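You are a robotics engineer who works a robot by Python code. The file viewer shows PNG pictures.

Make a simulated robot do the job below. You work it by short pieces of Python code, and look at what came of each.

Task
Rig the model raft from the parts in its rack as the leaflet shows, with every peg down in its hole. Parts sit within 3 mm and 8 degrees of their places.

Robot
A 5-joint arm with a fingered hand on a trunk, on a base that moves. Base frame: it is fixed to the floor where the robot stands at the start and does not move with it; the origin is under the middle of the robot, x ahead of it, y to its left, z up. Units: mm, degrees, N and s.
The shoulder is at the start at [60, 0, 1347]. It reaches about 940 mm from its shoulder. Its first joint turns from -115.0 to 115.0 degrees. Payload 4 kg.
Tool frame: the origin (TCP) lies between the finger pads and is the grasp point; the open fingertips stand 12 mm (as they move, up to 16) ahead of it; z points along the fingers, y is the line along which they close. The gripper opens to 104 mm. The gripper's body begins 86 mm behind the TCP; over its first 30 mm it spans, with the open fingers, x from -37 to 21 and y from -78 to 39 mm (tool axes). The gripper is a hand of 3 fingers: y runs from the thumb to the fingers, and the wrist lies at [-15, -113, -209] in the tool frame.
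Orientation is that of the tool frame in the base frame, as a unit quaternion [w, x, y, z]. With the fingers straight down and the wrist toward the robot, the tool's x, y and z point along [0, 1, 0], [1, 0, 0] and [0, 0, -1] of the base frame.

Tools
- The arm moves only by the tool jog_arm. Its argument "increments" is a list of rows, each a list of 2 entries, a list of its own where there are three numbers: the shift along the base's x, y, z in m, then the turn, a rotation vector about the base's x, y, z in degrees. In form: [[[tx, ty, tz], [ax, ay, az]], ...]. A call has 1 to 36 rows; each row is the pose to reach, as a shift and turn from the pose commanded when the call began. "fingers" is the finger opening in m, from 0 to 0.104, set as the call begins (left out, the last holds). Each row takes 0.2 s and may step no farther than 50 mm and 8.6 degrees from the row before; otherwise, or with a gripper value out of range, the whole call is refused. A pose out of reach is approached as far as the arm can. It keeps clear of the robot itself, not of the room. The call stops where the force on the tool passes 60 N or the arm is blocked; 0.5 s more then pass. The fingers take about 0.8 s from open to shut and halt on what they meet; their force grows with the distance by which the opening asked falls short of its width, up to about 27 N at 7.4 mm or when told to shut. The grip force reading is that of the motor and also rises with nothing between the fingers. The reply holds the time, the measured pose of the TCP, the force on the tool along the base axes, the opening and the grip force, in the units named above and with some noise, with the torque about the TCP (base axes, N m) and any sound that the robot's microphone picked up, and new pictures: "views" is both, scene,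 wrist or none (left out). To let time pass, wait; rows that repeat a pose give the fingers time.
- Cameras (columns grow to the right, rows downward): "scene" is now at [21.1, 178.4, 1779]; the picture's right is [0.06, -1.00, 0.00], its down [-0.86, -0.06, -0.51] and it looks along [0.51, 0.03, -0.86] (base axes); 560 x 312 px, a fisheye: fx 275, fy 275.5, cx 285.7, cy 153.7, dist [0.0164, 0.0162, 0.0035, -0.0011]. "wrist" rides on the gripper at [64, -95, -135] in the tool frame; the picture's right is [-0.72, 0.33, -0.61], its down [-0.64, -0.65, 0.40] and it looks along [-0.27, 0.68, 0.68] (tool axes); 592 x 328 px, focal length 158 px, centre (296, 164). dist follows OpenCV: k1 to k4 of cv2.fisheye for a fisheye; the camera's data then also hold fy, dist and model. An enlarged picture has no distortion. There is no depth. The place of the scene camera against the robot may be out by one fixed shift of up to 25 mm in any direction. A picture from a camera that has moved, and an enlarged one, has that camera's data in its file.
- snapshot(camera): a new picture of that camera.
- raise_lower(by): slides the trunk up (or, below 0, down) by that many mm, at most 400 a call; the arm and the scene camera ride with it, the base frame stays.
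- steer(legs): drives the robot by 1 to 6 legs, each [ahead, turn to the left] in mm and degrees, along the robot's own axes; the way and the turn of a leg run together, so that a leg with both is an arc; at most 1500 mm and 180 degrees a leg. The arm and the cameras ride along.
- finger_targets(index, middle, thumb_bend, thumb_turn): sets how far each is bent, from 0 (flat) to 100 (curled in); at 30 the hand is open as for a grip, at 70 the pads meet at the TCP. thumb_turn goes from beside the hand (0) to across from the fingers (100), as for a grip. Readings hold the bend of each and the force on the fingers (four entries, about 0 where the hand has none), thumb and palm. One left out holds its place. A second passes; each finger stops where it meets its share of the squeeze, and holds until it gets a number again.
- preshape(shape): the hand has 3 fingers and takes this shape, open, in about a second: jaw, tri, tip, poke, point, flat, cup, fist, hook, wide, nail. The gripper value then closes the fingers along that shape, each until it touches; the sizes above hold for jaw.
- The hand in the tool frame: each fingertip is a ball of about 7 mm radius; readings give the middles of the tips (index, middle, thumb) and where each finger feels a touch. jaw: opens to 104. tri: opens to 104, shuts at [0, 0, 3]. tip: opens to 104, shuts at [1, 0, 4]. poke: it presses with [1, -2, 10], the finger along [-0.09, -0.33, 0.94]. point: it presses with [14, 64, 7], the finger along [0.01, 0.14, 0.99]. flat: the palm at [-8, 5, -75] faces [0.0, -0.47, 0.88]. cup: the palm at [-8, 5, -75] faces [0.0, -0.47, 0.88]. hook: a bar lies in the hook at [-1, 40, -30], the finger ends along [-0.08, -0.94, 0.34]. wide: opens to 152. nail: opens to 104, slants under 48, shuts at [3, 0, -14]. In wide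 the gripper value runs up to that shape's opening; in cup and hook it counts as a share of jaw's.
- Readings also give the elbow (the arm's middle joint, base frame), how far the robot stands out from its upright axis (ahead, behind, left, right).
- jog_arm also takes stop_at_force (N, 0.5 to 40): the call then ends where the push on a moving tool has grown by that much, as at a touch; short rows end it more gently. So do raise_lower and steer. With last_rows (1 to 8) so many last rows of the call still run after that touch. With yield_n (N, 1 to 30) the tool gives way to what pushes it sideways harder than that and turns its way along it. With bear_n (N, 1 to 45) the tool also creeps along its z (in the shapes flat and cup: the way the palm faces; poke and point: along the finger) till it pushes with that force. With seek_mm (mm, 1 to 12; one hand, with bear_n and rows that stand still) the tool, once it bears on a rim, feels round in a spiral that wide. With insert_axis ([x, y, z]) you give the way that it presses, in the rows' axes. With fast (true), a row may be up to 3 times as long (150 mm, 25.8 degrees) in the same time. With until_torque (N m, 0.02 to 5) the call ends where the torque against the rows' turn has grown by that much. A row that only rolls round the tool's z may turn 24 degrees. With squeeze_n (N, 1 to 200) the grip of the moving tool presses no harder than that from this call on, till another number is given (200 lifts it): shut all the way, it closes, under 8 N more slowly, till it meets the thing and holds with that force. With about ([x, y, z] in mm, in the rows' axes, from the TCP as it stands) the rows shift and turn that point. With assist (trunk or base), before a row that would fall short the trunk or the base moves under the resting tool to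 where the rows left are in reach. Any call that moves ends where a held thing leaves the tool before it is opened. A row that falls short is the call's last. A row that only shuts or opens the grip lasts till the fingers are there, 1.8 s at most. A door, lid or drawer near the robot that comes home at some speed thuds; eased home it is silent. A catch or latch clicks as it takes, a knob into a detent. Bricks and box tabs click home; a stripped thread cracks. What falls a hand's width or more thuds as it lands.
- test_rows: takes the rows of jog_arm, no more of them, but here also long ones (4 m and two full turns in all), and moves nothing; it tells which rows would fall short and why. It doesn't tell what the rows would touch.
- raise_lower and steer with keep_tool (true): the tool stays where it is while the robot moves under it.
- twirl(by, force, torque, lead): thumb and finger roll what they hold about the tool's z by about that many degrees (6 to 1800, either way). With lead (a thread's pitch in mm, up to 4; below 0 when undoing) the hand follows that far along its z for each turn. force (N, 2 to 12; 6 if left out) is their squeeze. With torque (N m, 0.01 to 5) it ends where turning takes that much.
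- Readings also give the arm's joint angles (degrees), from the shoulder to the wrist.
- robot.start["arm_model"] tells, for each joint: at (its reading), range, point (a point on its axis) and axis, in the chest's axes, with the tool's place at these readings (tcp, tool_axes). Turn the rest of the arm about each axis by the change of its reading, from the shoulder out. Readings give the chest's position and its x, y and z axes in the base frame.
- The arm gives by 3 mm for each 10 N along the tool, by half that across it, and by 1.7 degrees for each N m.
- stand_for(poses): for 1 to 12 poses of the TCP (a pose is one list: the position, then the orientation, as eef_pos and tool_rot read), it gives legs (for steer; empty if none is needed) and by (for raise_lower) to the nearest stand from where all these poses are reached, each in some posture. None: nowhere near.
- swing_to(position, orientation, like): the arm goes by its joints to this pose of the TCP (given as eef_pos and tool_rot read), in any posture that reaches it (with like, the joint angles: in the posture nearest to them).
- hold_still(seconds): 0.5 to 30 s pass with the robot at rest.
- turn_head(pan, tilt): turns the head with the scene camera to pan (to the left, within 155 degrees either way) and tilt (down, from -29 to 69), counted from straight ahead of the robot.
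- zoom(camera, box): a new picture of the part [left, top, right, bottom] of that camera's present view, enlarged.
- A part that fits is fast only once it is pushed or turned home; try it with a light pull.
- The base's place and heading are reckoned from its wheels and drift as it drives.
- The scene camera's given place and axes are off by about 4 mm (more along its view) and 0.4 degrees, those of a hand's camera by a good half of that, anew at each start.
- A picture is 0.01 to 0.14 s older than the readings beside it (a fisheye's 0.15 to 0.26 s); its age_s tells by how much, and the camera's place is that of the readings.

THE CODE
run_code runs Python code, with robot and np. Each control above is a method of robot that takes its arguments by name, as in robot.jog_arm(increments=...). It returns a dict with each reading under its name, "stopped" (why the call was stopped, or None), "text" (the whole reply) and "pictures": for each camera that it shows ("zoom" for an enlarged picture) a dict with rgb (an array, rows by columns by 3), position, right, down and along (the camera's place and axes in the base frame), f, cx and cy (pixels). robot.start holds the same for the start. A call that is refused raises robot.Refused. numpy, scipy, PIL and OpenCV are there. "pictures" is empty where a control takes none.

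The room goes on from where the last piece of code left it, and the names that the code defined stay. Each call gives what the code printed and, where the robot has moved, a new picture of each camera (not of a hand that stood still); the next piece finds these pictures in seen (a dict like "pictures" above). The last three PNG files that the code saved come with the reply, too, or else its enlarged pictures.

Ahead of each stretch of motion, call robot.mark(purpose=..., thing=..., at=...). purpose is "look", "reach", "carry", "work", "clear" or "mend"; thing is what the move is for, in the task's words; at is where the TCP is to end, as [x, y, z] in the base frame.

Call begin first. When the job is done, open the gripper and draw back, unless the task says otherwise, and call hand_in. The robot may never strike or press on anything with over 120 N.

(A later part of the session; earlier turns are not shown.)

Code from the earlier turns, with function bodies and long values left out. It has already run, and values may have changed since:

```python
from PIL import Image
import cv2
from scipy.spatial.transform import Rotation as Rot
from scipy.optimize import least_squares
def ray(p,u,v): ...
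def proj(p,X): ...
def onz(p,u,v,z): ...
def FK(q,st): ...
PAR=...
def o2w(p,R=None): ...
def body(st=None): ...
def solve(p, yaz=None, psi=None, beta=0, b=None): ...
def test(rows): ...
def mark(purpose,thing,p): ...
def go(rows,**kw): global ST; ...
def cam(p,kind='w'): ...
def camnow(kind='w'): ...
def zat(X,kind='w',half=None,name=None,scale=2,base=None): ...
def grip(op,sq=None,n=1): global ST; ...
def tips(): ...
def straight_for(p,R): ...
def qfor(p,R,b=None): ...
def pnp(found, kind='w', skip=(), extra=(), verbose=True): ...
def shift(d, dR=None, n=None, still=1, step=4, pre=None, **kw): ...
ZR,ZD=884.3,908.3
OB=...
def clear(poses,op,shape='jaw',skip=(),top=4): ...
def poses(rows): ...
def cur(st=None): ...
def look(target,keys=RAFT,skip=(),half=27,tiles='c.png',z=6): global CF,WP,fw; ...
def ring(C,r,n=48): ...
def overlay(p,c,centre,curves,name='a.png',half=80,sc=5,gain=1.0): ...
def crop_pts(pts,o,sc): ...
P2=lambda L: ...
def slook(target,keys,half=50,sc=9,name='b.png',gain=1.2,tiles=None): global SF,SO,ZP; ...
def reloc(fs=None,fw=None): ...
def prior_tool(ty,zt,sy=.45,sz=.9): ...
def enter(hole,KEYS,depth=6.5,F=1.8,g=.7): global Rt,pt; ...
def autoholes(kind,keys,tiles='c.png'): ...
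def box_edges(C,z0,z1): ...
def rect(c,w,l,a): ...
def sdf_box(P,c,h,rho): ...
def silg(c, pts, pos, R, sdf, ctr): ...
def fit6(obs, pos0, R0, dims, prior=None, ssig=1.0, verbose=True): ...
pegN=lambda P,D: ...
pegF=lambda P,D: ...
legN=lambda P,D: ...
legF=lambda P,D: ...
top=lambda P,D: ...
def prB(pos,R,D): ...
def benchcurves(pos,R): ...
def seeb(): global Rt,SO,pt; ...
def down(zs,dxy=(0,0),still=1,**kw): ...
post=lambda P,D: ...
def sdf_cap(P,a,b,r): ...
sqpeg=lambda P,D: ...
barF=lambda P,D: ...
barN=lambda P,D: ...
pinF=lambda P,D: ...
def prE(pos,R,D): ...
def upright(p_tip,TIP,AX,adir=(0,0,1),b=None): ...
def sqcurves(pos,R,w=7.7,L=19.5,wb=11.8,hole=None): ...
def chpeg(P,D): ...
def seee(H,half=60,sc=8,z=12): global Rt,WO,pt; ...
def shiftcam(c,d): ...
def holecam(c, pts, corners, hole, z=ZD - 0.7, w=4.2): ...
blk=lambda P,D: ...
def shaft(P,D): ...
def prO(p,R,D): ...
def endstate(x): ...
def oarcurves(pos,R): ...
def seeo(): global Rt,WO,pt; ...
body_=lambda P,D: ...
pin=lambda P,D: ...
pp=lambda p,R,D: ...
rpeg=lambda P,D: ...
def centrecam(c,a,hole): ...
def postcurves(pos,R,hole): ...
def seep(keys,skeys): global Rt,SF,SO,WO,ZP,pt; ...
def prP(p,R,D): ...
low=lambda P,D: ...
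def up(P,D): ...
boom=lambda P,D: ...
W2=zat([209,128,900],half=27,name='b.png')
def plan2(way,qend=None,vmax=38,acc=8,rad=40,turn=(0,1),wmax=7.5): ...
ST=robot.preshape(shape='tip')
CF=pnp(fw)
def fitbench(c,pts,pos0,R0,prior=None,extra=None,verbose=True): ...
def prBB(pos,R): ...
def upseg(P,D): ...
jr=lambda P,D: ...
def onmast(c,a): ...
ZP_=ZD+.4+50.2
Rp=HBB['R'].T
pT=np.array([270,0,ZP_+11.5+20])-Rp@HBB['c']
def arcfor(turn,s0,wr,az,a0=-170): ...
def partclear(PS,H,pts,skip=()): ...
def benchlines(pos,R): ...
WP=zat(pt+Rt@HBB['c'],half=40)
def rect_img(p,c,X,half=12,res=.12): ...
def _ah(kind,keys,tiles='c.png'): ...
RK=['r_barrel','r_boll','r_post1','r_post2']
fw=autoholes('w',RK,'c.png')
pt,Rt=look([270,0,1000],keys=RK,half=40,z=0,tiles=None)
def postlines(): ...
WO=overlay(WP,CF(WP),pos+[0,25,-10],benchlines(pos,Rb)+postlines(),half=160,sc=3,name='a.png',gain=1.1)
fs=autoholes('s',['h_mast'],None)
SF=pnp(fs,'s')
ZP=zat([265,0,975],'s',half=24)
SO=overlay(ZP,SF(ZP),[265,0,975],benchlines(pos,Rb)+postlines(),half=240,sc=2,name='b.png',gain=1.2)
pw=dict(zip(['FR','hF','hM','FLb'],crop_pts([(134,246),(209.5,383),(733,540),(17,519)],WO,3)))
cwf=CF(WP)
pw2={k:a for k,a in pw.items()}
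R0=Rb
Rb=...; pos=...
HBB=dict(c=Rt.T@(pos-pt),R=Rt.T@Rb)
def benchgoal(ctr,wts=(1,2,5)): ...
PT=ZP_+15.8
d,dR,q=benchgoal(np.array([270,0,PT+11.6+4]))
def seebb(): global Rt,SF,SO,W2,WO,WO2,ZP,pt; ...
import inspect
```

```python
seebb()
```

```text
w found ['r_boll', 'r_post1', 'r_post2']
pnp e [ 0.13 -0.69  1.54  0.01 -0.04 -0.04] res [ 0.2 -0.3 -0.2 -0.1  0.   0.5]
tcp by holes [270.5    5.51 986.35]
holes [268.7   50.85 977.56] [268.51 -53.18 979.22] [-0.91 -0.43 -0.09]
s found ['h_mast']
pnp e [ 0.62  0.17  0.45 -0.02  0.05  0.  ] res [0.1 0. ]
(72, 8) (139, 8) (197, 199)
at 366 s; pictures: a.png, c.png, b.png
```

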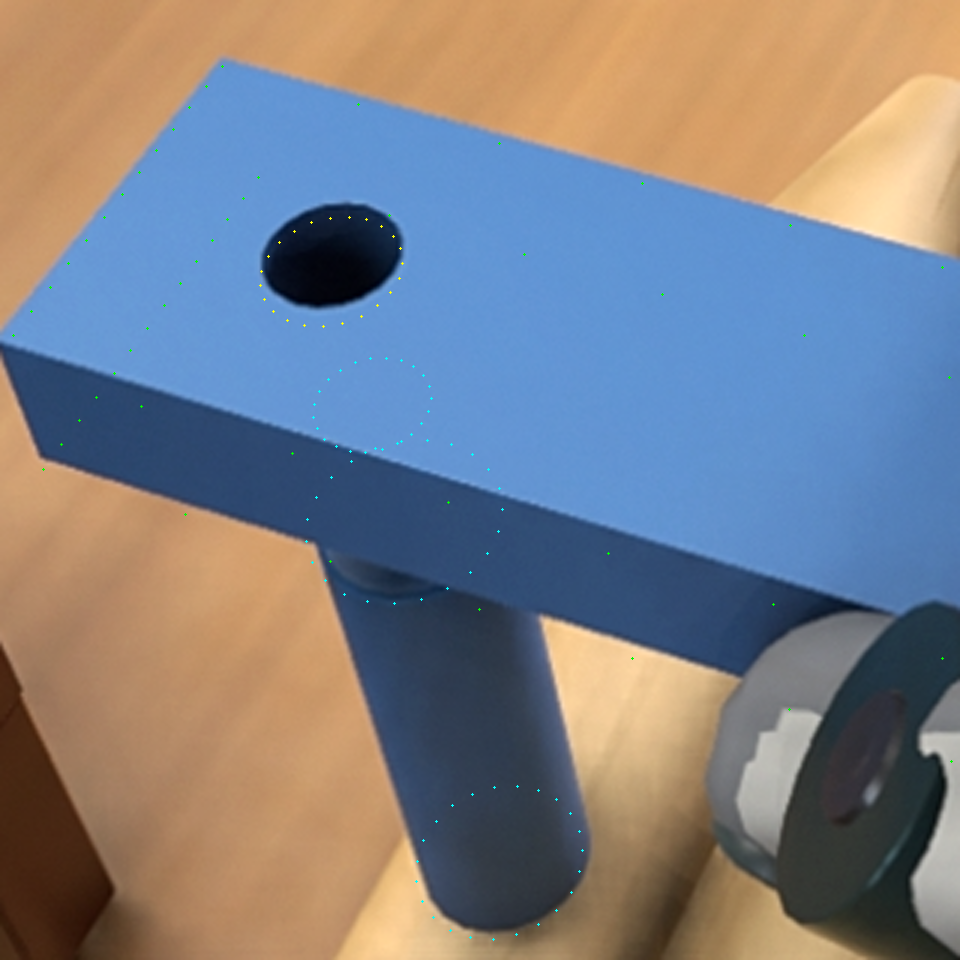

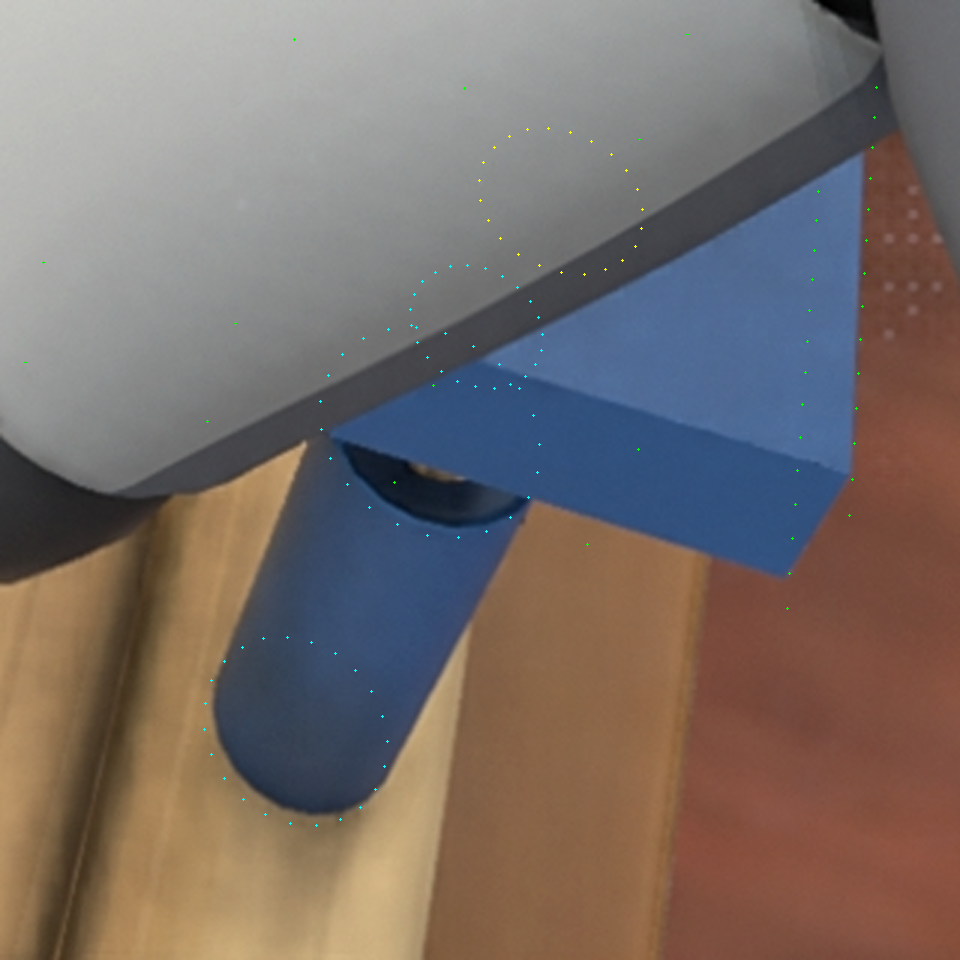

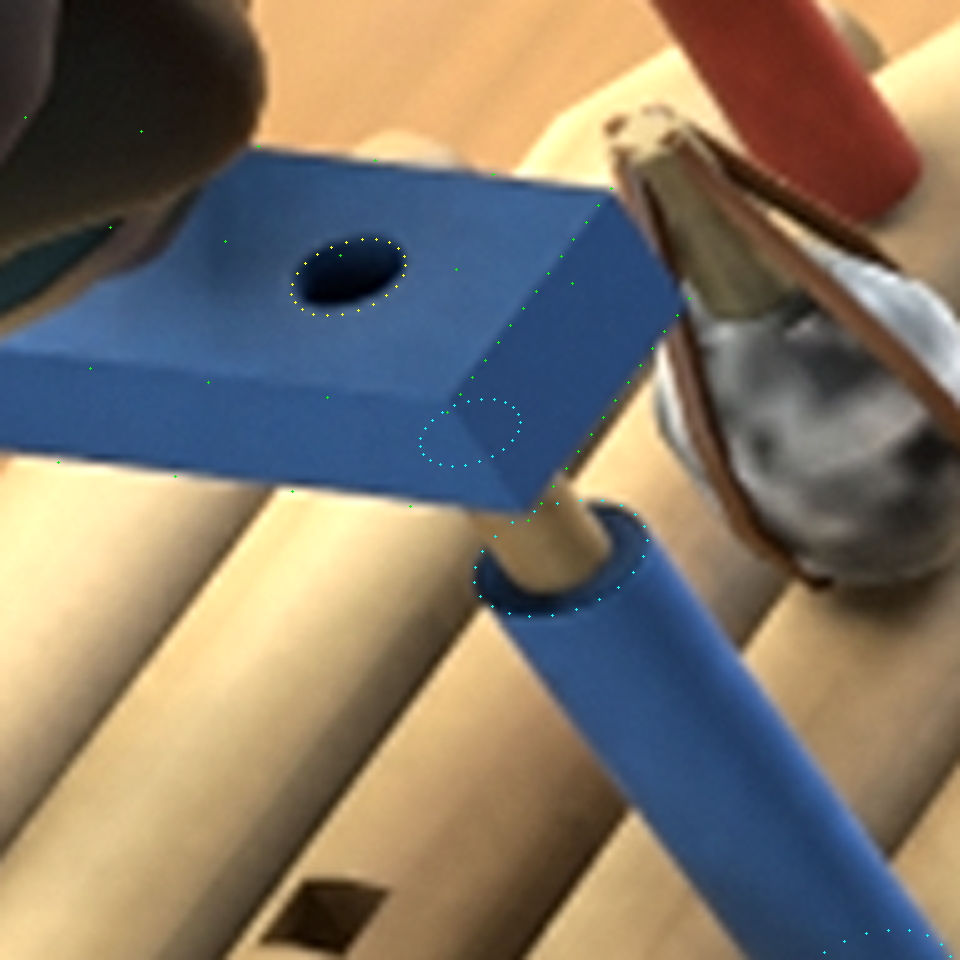

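```python
def cp(a,off,sc): return (np.array(a,float)+.5)/sc-.5+np.array(off)
def fitpost(c,off,sc,sides,arcs,xy0,r=6.9):
    def f(x):
        o=[]
        for a in sides:
            O,d=ray(c,*cp(a,off,sc));n=np.array([-d[1],d[0]]);n/=np.linalg.norm(n);o.append(abs((x[:2]-O[:2])@n)-r-x[2])
        for a,z in arcs: o.append(np.linalg.norm(onz(c,*cp(a,off,sc),z)[:2]-x[:2])-r-x[2])
        return np.r_[o,x[2]]
    s=least_squares(f,np.r_[xy0,0.]);print('post',s.x,s.fun.round(2));return s.x[:2]
cF,cN,cS=CF(WP),CF(W2),SF(ZP)
pF=fitpost(cF,WO,3,[(318,548),(428,890),(541,617),(590,840)],[((500,931),ZD+.4),((390,601),ZP_)],[270,52])
pN=fitpost(cN,WO2,3,[(305,443),(214,700),(530,510),(385,785)],[((315,814),ZD+.4),((460,526),ZP_)],[270,-52])
pS=fitpost(cS,SO,5,[(490,612),(748,958),(652,540),(955,945)],[((530,616),ZP_),((600,501),ZP_)],[270,-52])
pk=[{k:cp(a,WO,3) for k,a in dict(FR=(221,57),hF=(332,255),FL=(-2,343),FLb=(41,457)).items()},
    {k:cp(a,WO2,3) for k,a in dict(NL=(850,473),NLb=(786,577)).items()},
    {k:cp(a,SO,5) for k,a in dict(NR=(612,190),NL=(447,402),NLb=(522,513),NRb=(685,305),hN=(349,271)).items()}]
pos0,Rb0=pt+Rt@HBB['c'],Rt@HBB['R']
print('old',pos0)
for cams,pks in (([cF,cN,cS],pk),([cF,cN],pk[:2])):
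    pos,Rb=fitbench(cams,pks,pos0,Rb0,None);print('holes',pos+Rb@[0,52,-11.6],pos+Rb@[0,-52,-11.6])
```

```text
post [270.63  51.54  -0.03] [ 0.   -0.04  0.08 -0.09 -0.24  0.26 -0.03]
post [271.09 -52.74   0.03] [ 0.27 -0.25  0.01  0.01 -0.04  0.04  0.03]
post [270.1  -52.17   0.02] [ 0.2  -0.05 -0.42  0.58 -0.14 -0.15  0.02]
old [268.52  -0.98 989.99]
pos [269.23  -1.02 990.72] rot [-0.36  2.12  0.47] dims [-0.26 -0.28 -0.05] sd [0.12 0.13 0.19 0.16 0.26 0.1 ] 
 res [ 0.8  2.7 -1.4  0.6 -0.7 -2.4  0.  -0.5 -1.   3.1 -1.8  2.5  1.  -2.8  1.  -4.4  1.9 -3.4  1.4 -3.3  2.4 -2.6 -2.6 -0.9 -0.1]
holes [268.37  50.92 978.8 ] [269.22 -53.11 979.45]
pos [269.68  -0.94 990.43] rot [-0.42  1.53  0.61] dims [-0.07 -0.05  0.01] sd [0.18 0.22 0.27 0.39 0.35 0.23] 
 res [ 0.9  0.2  0.2  0.2 -1.3 -0.7  0.3  0.5  0.4  0.8 -0.4 -0.9 -0.7 -0.2  0. ]
holes [268.81  50.99 978.45] [269.92 -53.04 979.21]
at 366 s; pictures: none, as the robot has not moved
```

```python
cF2=shiftcam(cF,np.r_[np.array([270,52])-pF,0]);cN2=shiftcam(cN,np.r_[np.array([270,-52])-pN,0]);cS2=shiftcam(cS,np.r_[np.array([270,-52])-pS,0])
for cams,pks in (([cF2,cN2],pk[:2]),([cF2,cN2,cS2],pk)):
    pos,Rb=fitbench(cams,pks,pos0,Rb0,None);print('holes',pos+Rb@[0,52,-11.6],pos+Rb@[0,-52,-11.6])
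print(ST['text'] if 'text' in ST else ST)
```

```text
pos [269.04  -0.33 990.09] rot [-0.35  1.4   0.46] dims [-0.06 -0.03  0.08] sd [0.18 0.22 0.27 0.39 0.35 0.22] 
 res [ 1.1  0.1  0.   0.6 -1.4 -0.8  0.4  0.4  0.5  0.8 -0.5 -1.1 -0.6 -0.1  0.2]
holes [268.34  51.61 978.18] [269.16 -52.42 978.81]
pos [268.84  -0.39 990.28] rot [-0.34  1.72  0.42] dims [-0.12 -0.15  0.01] sd [0.12 0.13 0.19 0.16 0.26 0.1 ] 
 res [ 1.4  1.1 -0.7  0.6 -1.2 -1.4  0.1 -0.   0.2  1.2 -0.7 -0.2 -0.  -0.9 -0.4 -0.9  0.9  0.   0.8 -1.4  0.7 -0.  -1.2 -0.5  0. ]
holes [268.12  51.56 978.38] [268.87 -52.47 979.  ]
time: 366.4
eef_pos: [751.3, -56.9, 985.7]
tool_rot: [-0.092, 0.91, 0.245, 0.321]
contact_force: [-0.4, 0.6, -1.0]
mean force: [-0.28, -0.13, -0.32]
ft_torque: [0.0, 0.01, 0.01]
opening: 19.3
grasp_force: 9.7
shape: tip
bend: [61.0, 100.0, 62.0, 100.0]
finger forces: [9.0, 0.1, 0.1, 0.1, 9.0, 0.0]
fingertips: [[0.3, 17.1, 3.8], [-8.4, -3.4, -59.2], [-0.2, -18.1, 3.3]]
touch: [[0.4, 12.7, 4.6], -, [0.7, -12.9, 2.9]]
joint angles: [91.9, 55.6, 0.0, 72.6, 0.0, 0.5, 53.8]
elbow: [285.9, 68.5, 1327.8]
joints allow a turn about the tool's z of: [0.0, 0.0]
trunk travel left (down, up): [-681.0, 309.0]
robot x, y, heading: [-15.2, 112.3, 72.2]
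stands out: [286.0, 286.0, 326.0, 810.0]
chest position: [-15.4, 113.4, 1169.5]
chest axes: [[0.3053, 0.9523, 0.0001], [-0.9523, 0.3053, 0.0001], [0.0001, -0.0001, 1.0]]
head pan, tilt: [-122.0, 57.9]
at 366 s; pictures: none, as the robot has not moved
```

```python
pos=np.array([268.92,-.37,990.2]);Rb=Rot.from_rotvec([-.35,1.6,.43],degrees=True).as_matrix()
HBB=dict(c=Rt.T@(pos-pt),R=Rt.T@Rb)
d,dR,q=benchgoal(np.array([270,0,PT+11.6+1.8]));print(d,dR,q)
mark('carry','blue mast bench',pt+d-[0,0,17])
r=shift(d,dR,n=2,still=2);print(r['stopped'],r['mean force'] if 'mean force' in r else '')
seebb()
```

```text
left over [1.31 0.28 0.09]
[ 1.2   0.47 -1.89] [ 1.66 -1.31 -0.36] [91.94 55.79  0.   73.88  0.   -3.04 54.34]
t 367.5 stop: None | pos [269.89   5.23 985.37] (eef [269.4    3.58 984.5 ] ) yaz -0.36 z [ 0.01  0.65 -0.76] F [ 0.14 -1.35 -0.8 ] T [-0.01 -0.01  0.  ] open 19.3 grip 10.0 q [91.9, 55.7, 0.0, 73.8, 0.0, -2.6, 54.2]
  * mean force: [0.02, 0.08, -0.24]
  * touch: [[0.6, 13.3, 3.9], -, [0.6, -13.1, 3.4]]
None [0.02, 0.08, -0.24]
w found ['r_boll', 'r_post1', 'r_post2']
pnp e [-0.24 -1.17  1.08  0.01 -0.05 -0.01] res [ 0.2 -0.3 -0.2 -0.2 -0.   0.5]
tcp by holes [271.28   6.12 985.5 ]
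holes [269.35  52.36 978.52] [269.68 -51.64 976.64] [1.04 0.38 0.19]
s found ['h_mast']
pnp e [ 0.62  0.17  0.45 -0.02  0.05  0.  ] res [0.1 0. ]
(74, 8) (142, 8) (197, 199)
at 368 s; pictures: scene, wrist, a.png, c.png, b.png
```

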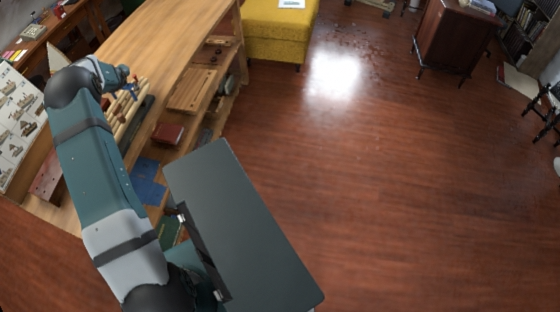

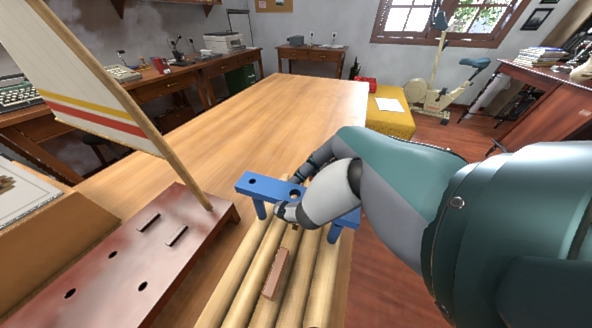

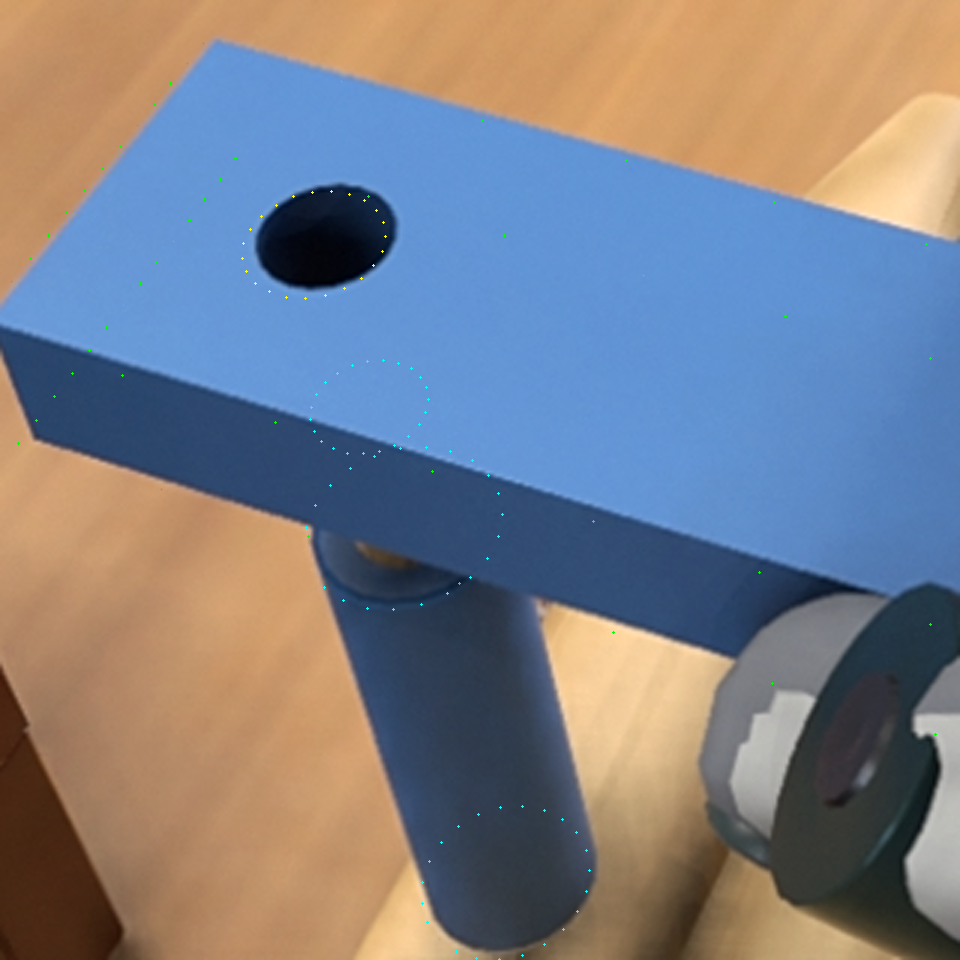

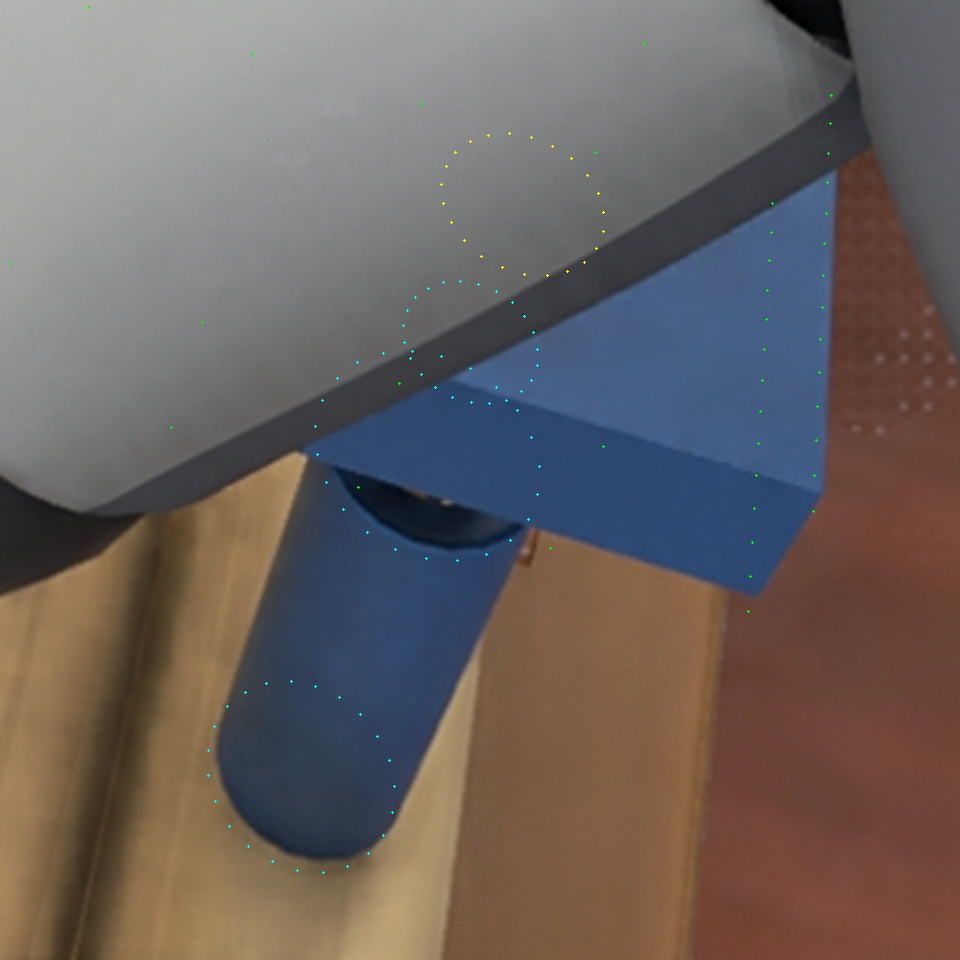

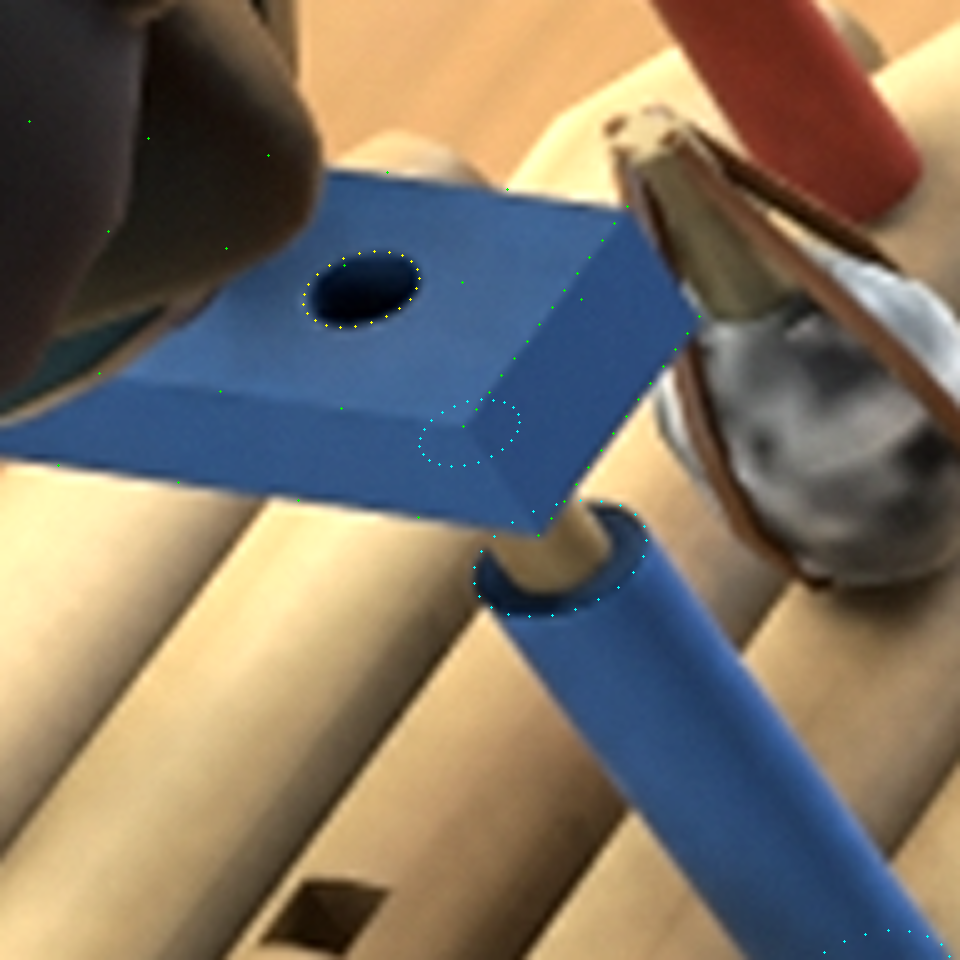

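```python
r=down([1,3,5,7,10,13],dxy=(.45,-.3),still=1,stop_at_force=2.0)
seebb()
```

```text
t 369.1 stop: None | pos [271.45   6.18 972.45] (eef [269.85   4.36 970.5 ] ) yaz -0.32 z [ 0.01  0.65 -0.76] F [-0.62  0.13  0.6 ] T [ 0.01 -0.02  0.01] open 18.3 grip 9.7 q [92.0, 57.2, 0.0, 73.2, 0.0, -3.5, 54.1]
  * touch: [[-0.2, 13.3, 4.6], -, [0.2, -12.7, 2.6]]
w found ['r_boll', 'r_post1', 'r_post2']
pnp e [ 0.87 -0.81  1.6   0.02 -0.02  0.01] res [ 0.3  0.  -0.1 -0.3 -0.2  0.4]
tcp by holes [273.39   5.98 972.  ]
holes [271.46  52.21 964.95] [271.76 -51.79 963.22] [0.95 0.46 0.17]
s found ['h_mast']
pnp e [ 0.63  0.18  0.46 -0.02  0.05  0.  ] res [0.1 0. ]
(64, 8) (131, 8) (197, 199)
at 369 s; pictures: scene, wrist, a.png, c.png, b.png
```

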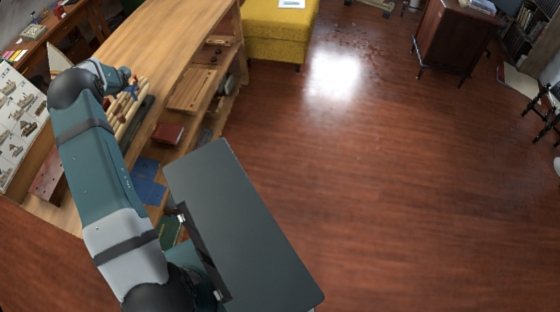

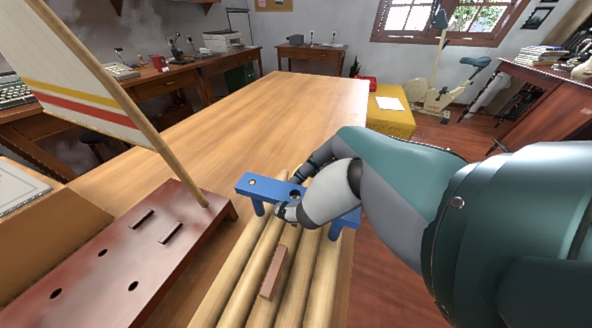

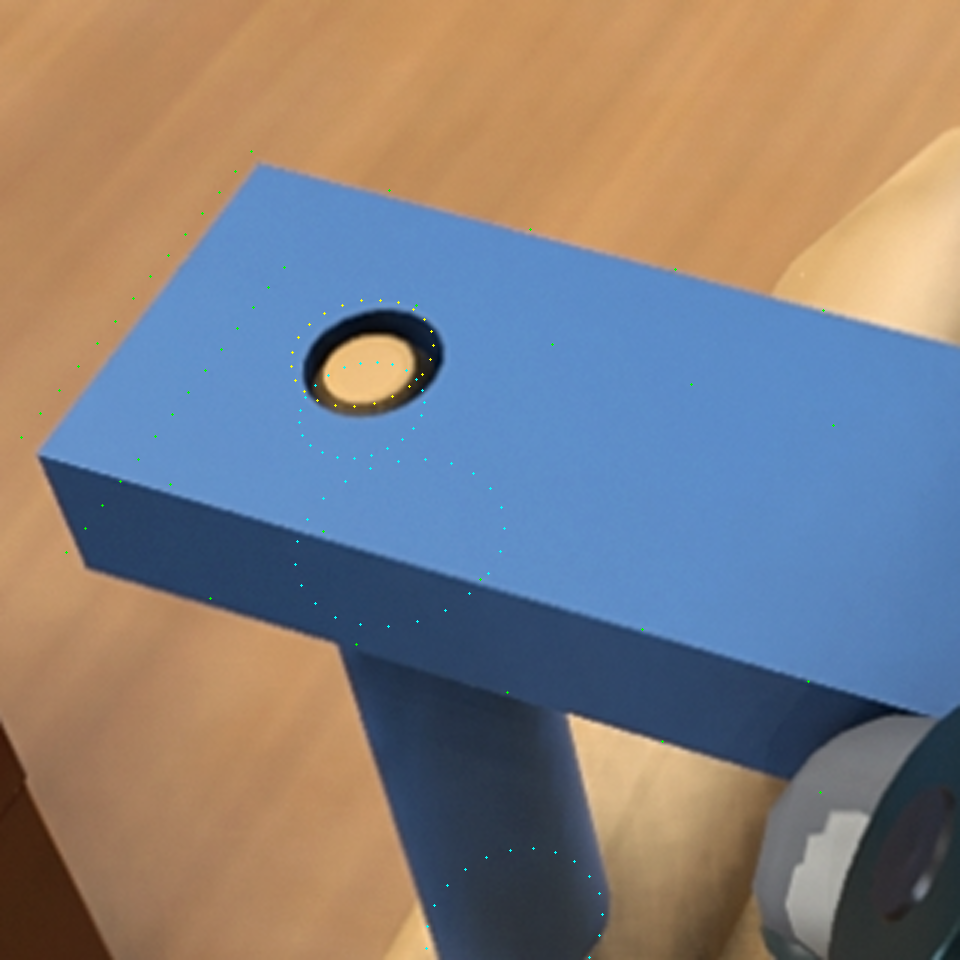

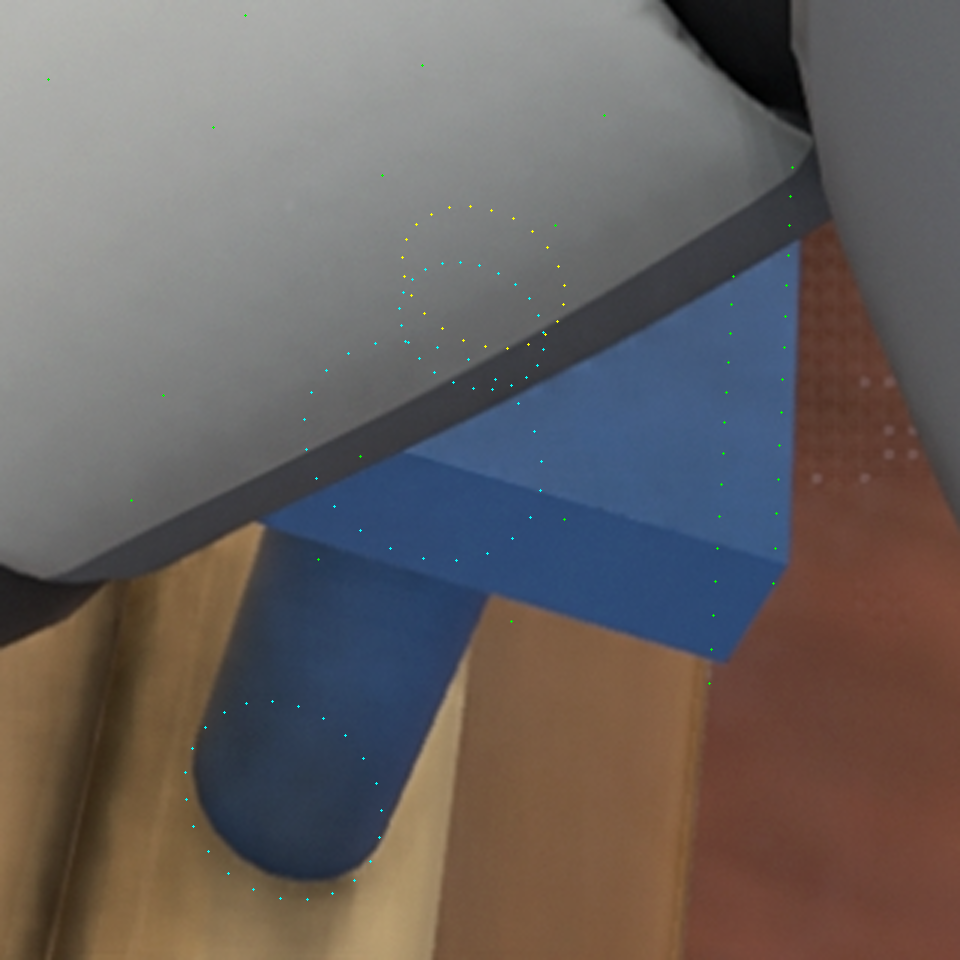

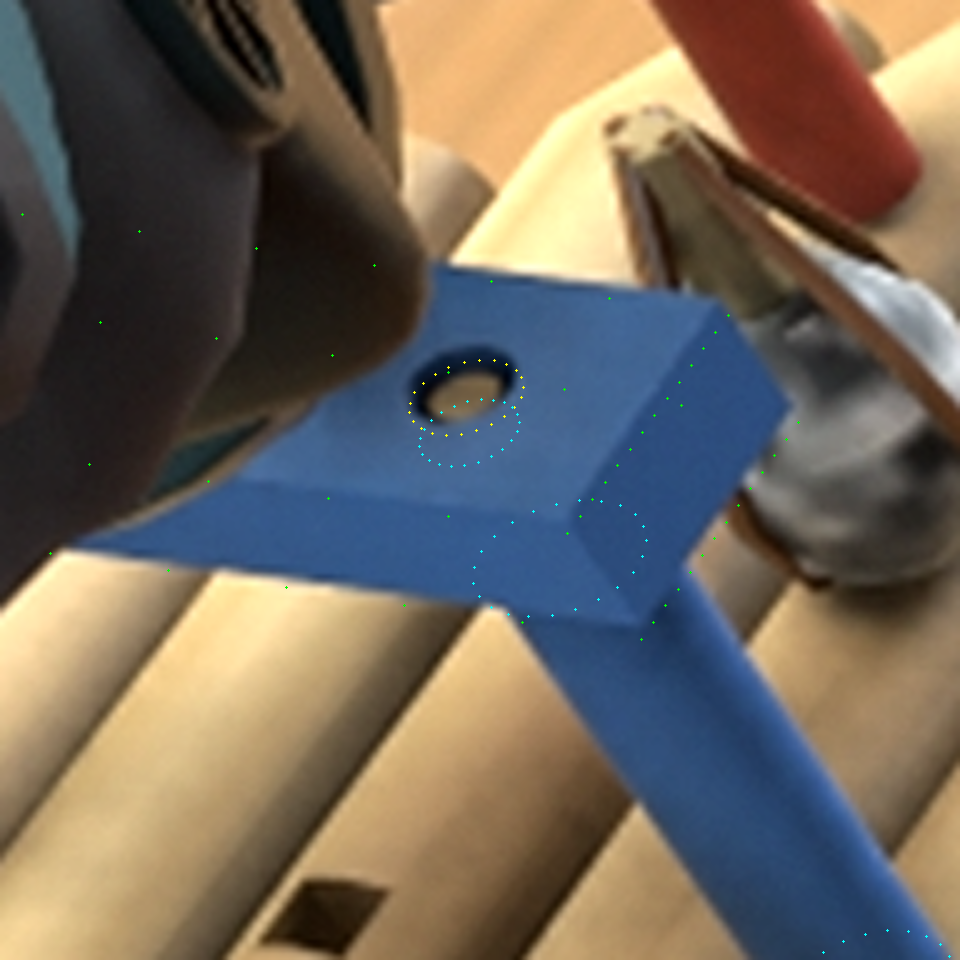

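```python
r=down([2,4,6,7.5,9],dxy=(-.5,0),still=1,stop_at_force=3.5)
seebb()
```

```text
t 370.9 stop: stopped in row 6: the force on the tool changed by as much as was asked; the commanded pose now lies on the row's line, as far along as the tool got | pos [271.38   5.94 968.  ] (eef [269.89   3.64 965.8 ] ) yaz -0.31 z [ 0.01  0.65 -0.76] F [ 1.32 -0.31  2.1 ] T [-0.03 -0.02  0.  ] open 18.3 grip 9.8 q [92.0, 57.7, 0.0, 73.3, 0.0, -4.1, 54.1]
  * touch: [[0.3, 13.4, 3.8], -, [-0.1, -13.2, 3.3]]
  * stopped in row 6: the force on the tool changed by as much as was asked; the commanded pose now lies on the row's line, as far along as the tool got
w found ['r_boll', 'r_post1', 'r_post2']
pnp e [ 0.51 -0.09  0.71 -0.   -0.03  0.02] res [ 0.3  0.  -0.2 -0.4 -0.1  0.4]
tcp by holes [272.06   5.73 967.59]
holes [270.12  51.96 960.54] [270.45 -52.03 958.8 ] [0.96 0.4  0.19]
s found ['h_mast']
pnp e [ 0.65  0.15  0.46 -0.01  0.06  0.  ] res [0.1 0. ]
(68, 8) (136, 5) (197, 199)
at 371 s; pictures: scene, wrist, a.png, c.png, b.png
```

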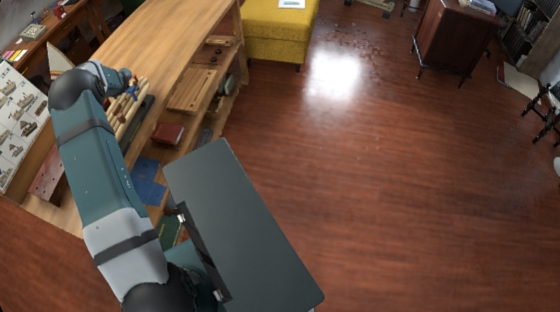

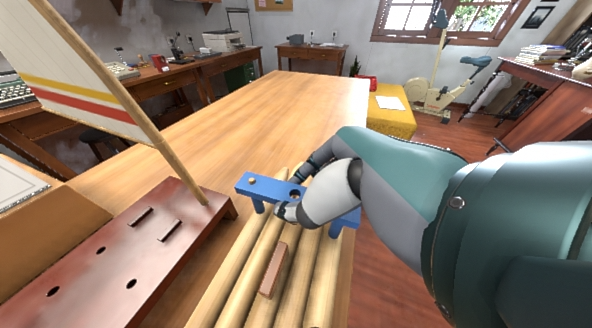

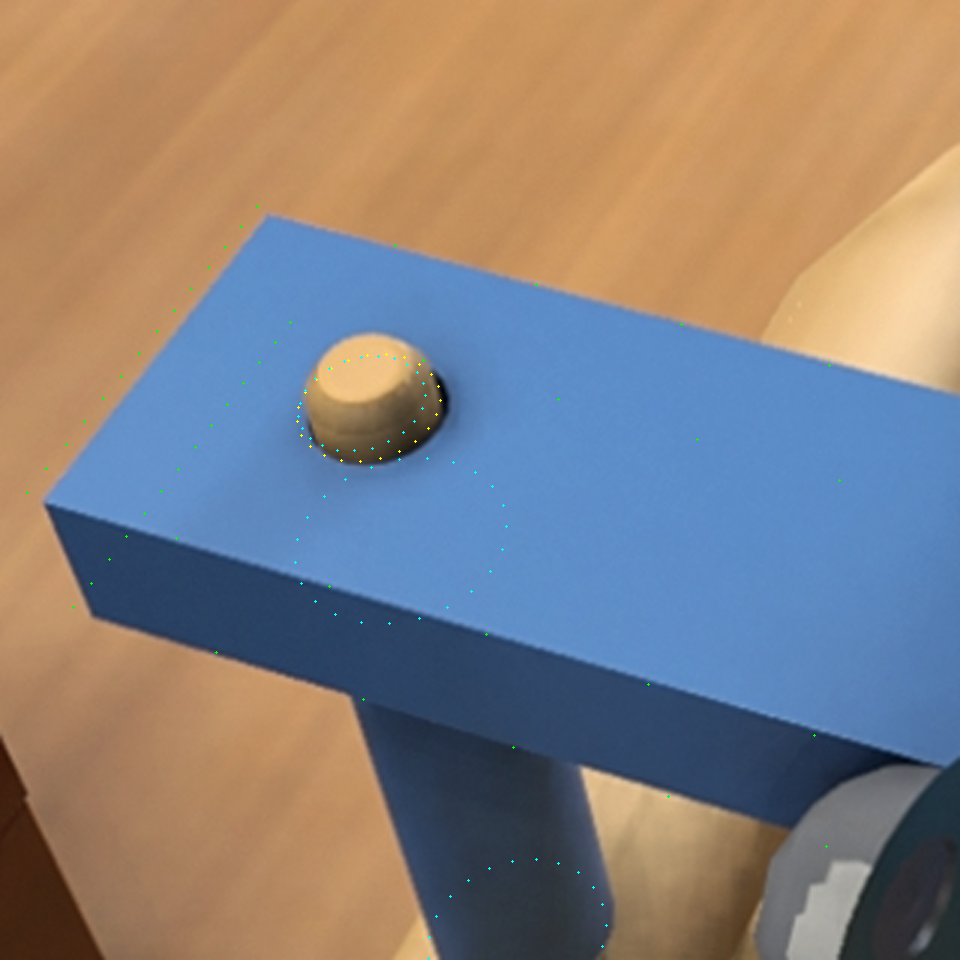

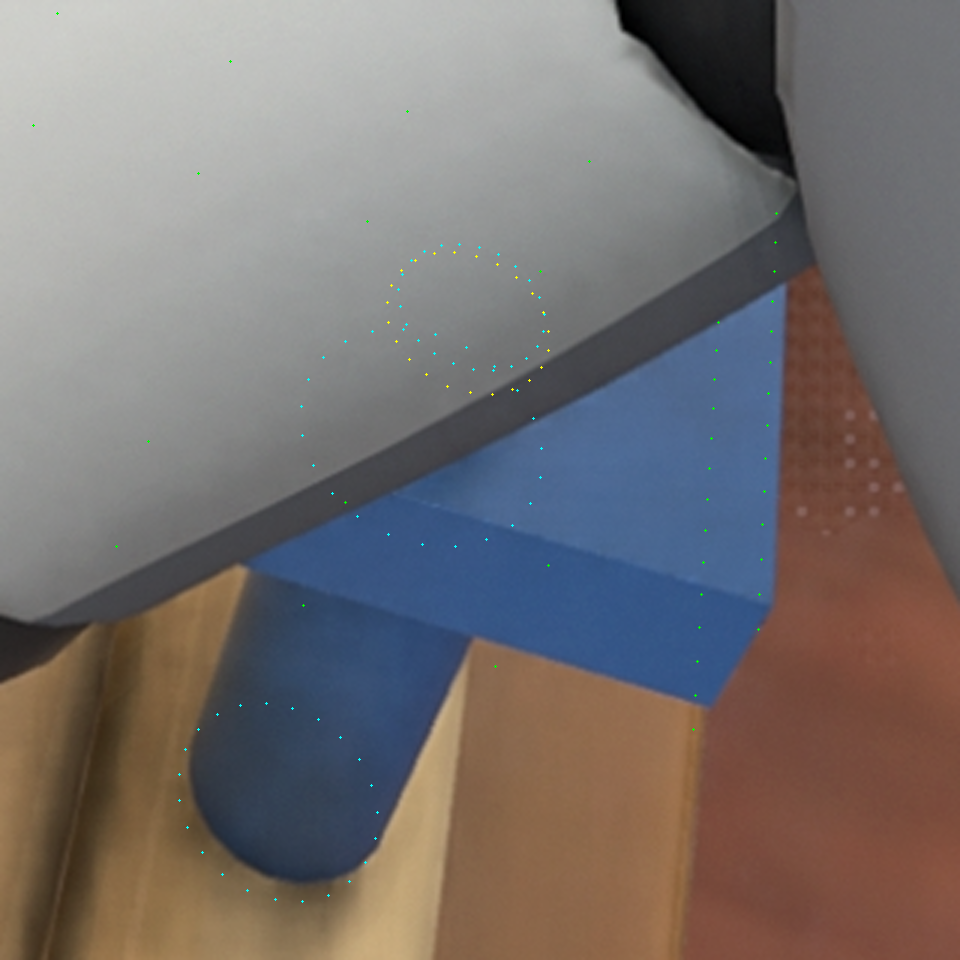

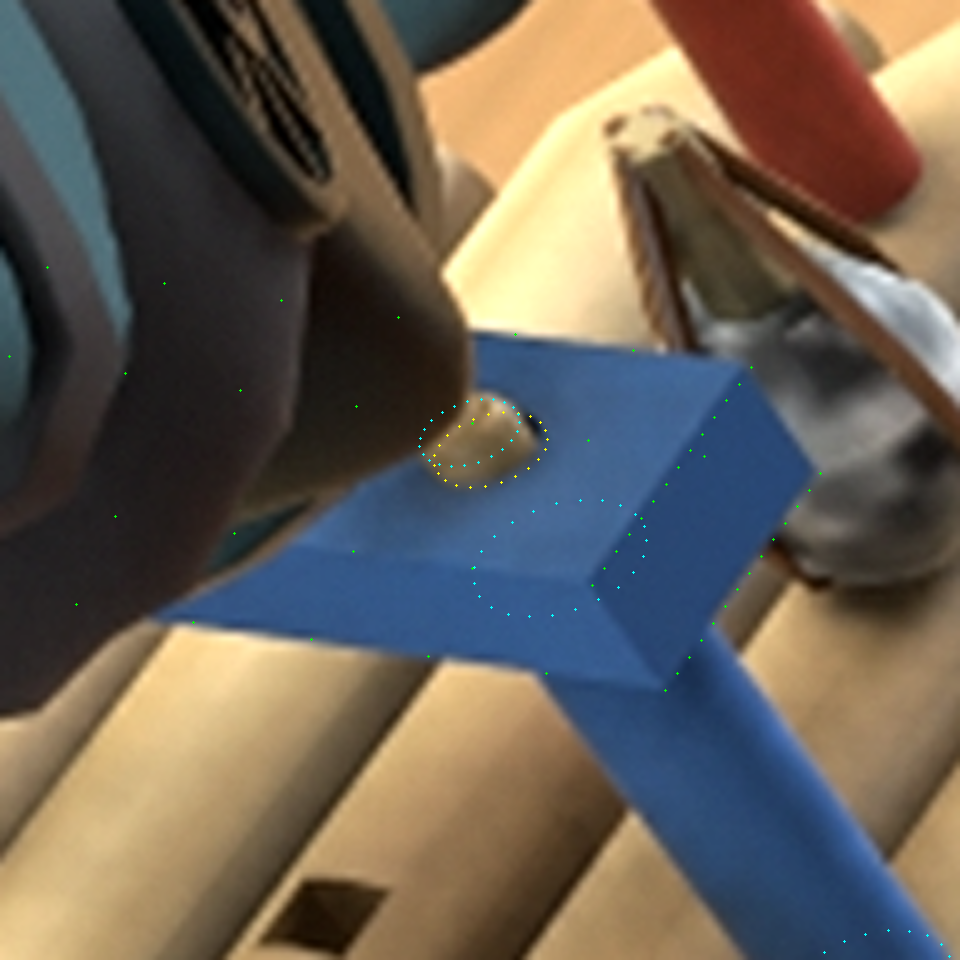

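```python
OB['blue']=[((263,-62,964.7),(263,62,964.7),6.2),((270,-62,964.7),(270,62,964.7),6),((277,-62,964.7),(277,62,964.7),6.2)]
GM=np.array([264.4,160,996.])
for psi in (60,70,80):
    q,R,yaz,e=solve(GM,psi=psi);print(psi,q,yaz,e,'x',R[:,0],'y',R[:,1],'z',R[:,2]);clear([(GM,R)],45,'jaw',top=6)
qM,RG,_,_=solve(GM,psi=70)
p,R=cur()
PRE=np.array([264.4,70,1030.])
qP=solve(PRE,psi=66)[0]
rows=plan2([p+[0,-3,22],p+[0,10,52],PRE],qP,turn=(.2,1),rad=20);clear(poses(rows),42,'tip',top=5);clear([(PRE,solve(PRE,psi=66)[1])],104,'jaw',top=5)
print(test(rows))
```

```text
60 [84.   77.51  0.   37.95  0.   -1.93 70.85] -1.0324533159357956 9.918845967799202e-13 x [0.01 0.5  0.87] y [ 1.   -0.02  0.  ] z [ 0.02  0.87 -0.5 ]
clear [('mast', (15.1, 'thumb')), ('esp', (36.9, 'wrist')), ('postF', (41.1, 'palm')), ('blue', (41.2, 'palm')), ('cb', (82.9, 'wrist')), ('barrel', (83.0, 'wrist'))]
70 [ 83.96  78.29   0.    42.31   0.   -14.74  77.65] -3.2956836538667673 8.034622115227976e-13 x [0.02 0.34 0.94] y [ 1.   -0.06  0.  ] z [ 0.05  0.94 -0.34]
clear [('esp', (8.3, 'wrist')), ('mast', (15.1, 'thumb')), ('postF', (24.9, 'palm')), ('blue', (26.0, 'palm')), ('barrel', (53.4, 'wrist')), ('cb', (57.7, 'wrist'))]
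80 [ 83.89  81.72   0.    41.64   0.   -25.39  83.95] -4.534741043733146 9.682670702738204e-13 x [0.01 0.17 0.98] y [ 1.   -0.08  0.  ] z [ 0.08  0.98 -0.17]
clear [('esp', (-23.6, 'wrist')), ('postF', (9.1, 'palm')), ('blue', (10.0, 'palm')), ('mast', (15.1, 'thumb')), ('barrel', (22.6, 'wrist')), ('cb', (32.0, 'wrist'))]
rows 9 ikerr 0.0 qmin [ 88.  54.  73. -24.  54.] qmax [92. 59. 77. -2. 75.]
clear [('blue', (4.9, 'thumb')), ('postN', (18.7, 'middle')), ('anchor', (25.0, 'index')), ('cb', (30.3, 'thumb')), ('postF', (37.3, 'thumb'))]
clear [('esp', (53.9, 'wrist')), ('blue', (55.7, 'middle')), ('postF', (59.0, 'middle')), ('postN', (68.0, 'palm')), ('anchor', (77.2, 'middle'))]
True
at 371 s; pictures: scene, wrist
```

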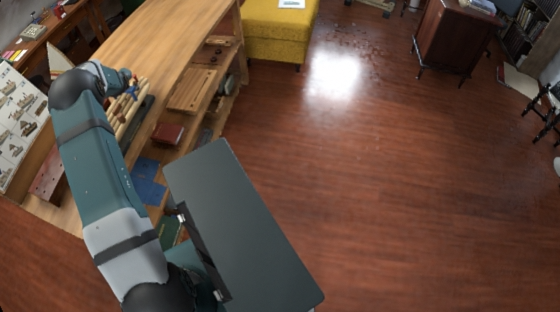

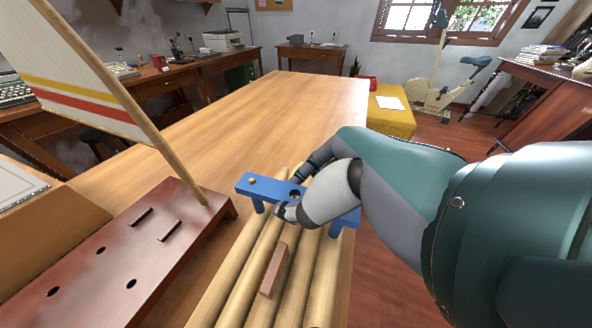

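```python
PRE=np.array([264.4,70,1028.])
mark('clear','blue mast bench',PRE)
grip(.042)
p,R=cur();qP=solve(PRE,psi=64)[0]
rows=plan2([p+[0,-3,22],p+[0,10,50],PRE],qP,turn=(.2,1),rad=20);clear(poses(rows),42,'tip',top=3)
r=go(rows+[rows[-1]])
pt,Rt=look([264.4,160,996],keys=RK+['h_mast'],half=27,z=0,tiles=None)
```

```text
t 372.1 stop: None | pos [271.16   5.33 966.03] (eef [269.23   3.69 965.  ] ) yaz -0.37 z [ 0.01  0.65 -0.76] F [ 0.38 -0.34  0.7 ] T [-0.01 -0.   -0.01] open 43.1 grip 0.0 q [92.0, 57.7, 0.0, 73.3, 0.0, -4.1, 54.1]
tips [[-0.1, 27.8, 3.9], [-7.8, -3.9, -48.4], [-0.3, -30.3, 2.7]] ff [0.1, 0.0, 0.0, 0.0, 0.1, 0.1] touch None
rows 9 ikerr 0.0 qmin [ 88.  54.  73. -21.  54.] qmax [92. 59. 76. -3. 74.]
clear [('blue', (5.1, 'thumb')), ('postN', (16.8, 'middle')), ('anchor', (23.2, 'index'))]
t 374.3 stop: None | pos [ 264.69   70.46 1029.46] (eef [ 262.09   67.61 1027.8 ] ) yaz -6.43 z [ 0.1   0.89 -0.44] F [ 0.12  0.4  -0.6 ] T [ 0.01  0.01 -0.01] open 43.0 grip 0.2 q [88.2, 58.9, 0.0, 72.2, 0.0, -20.7, 73.8]
w found ['r_post2', 'h_mast']
pnp e [-0.94  0.29  1.28  0.03  0.02  0.06] res [-0.  -0.1 -0.   0.1]
tcp by holes [ 265.31   71.85 1028.97]
at 374 s; pictures: scene, wrist, a.png
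```

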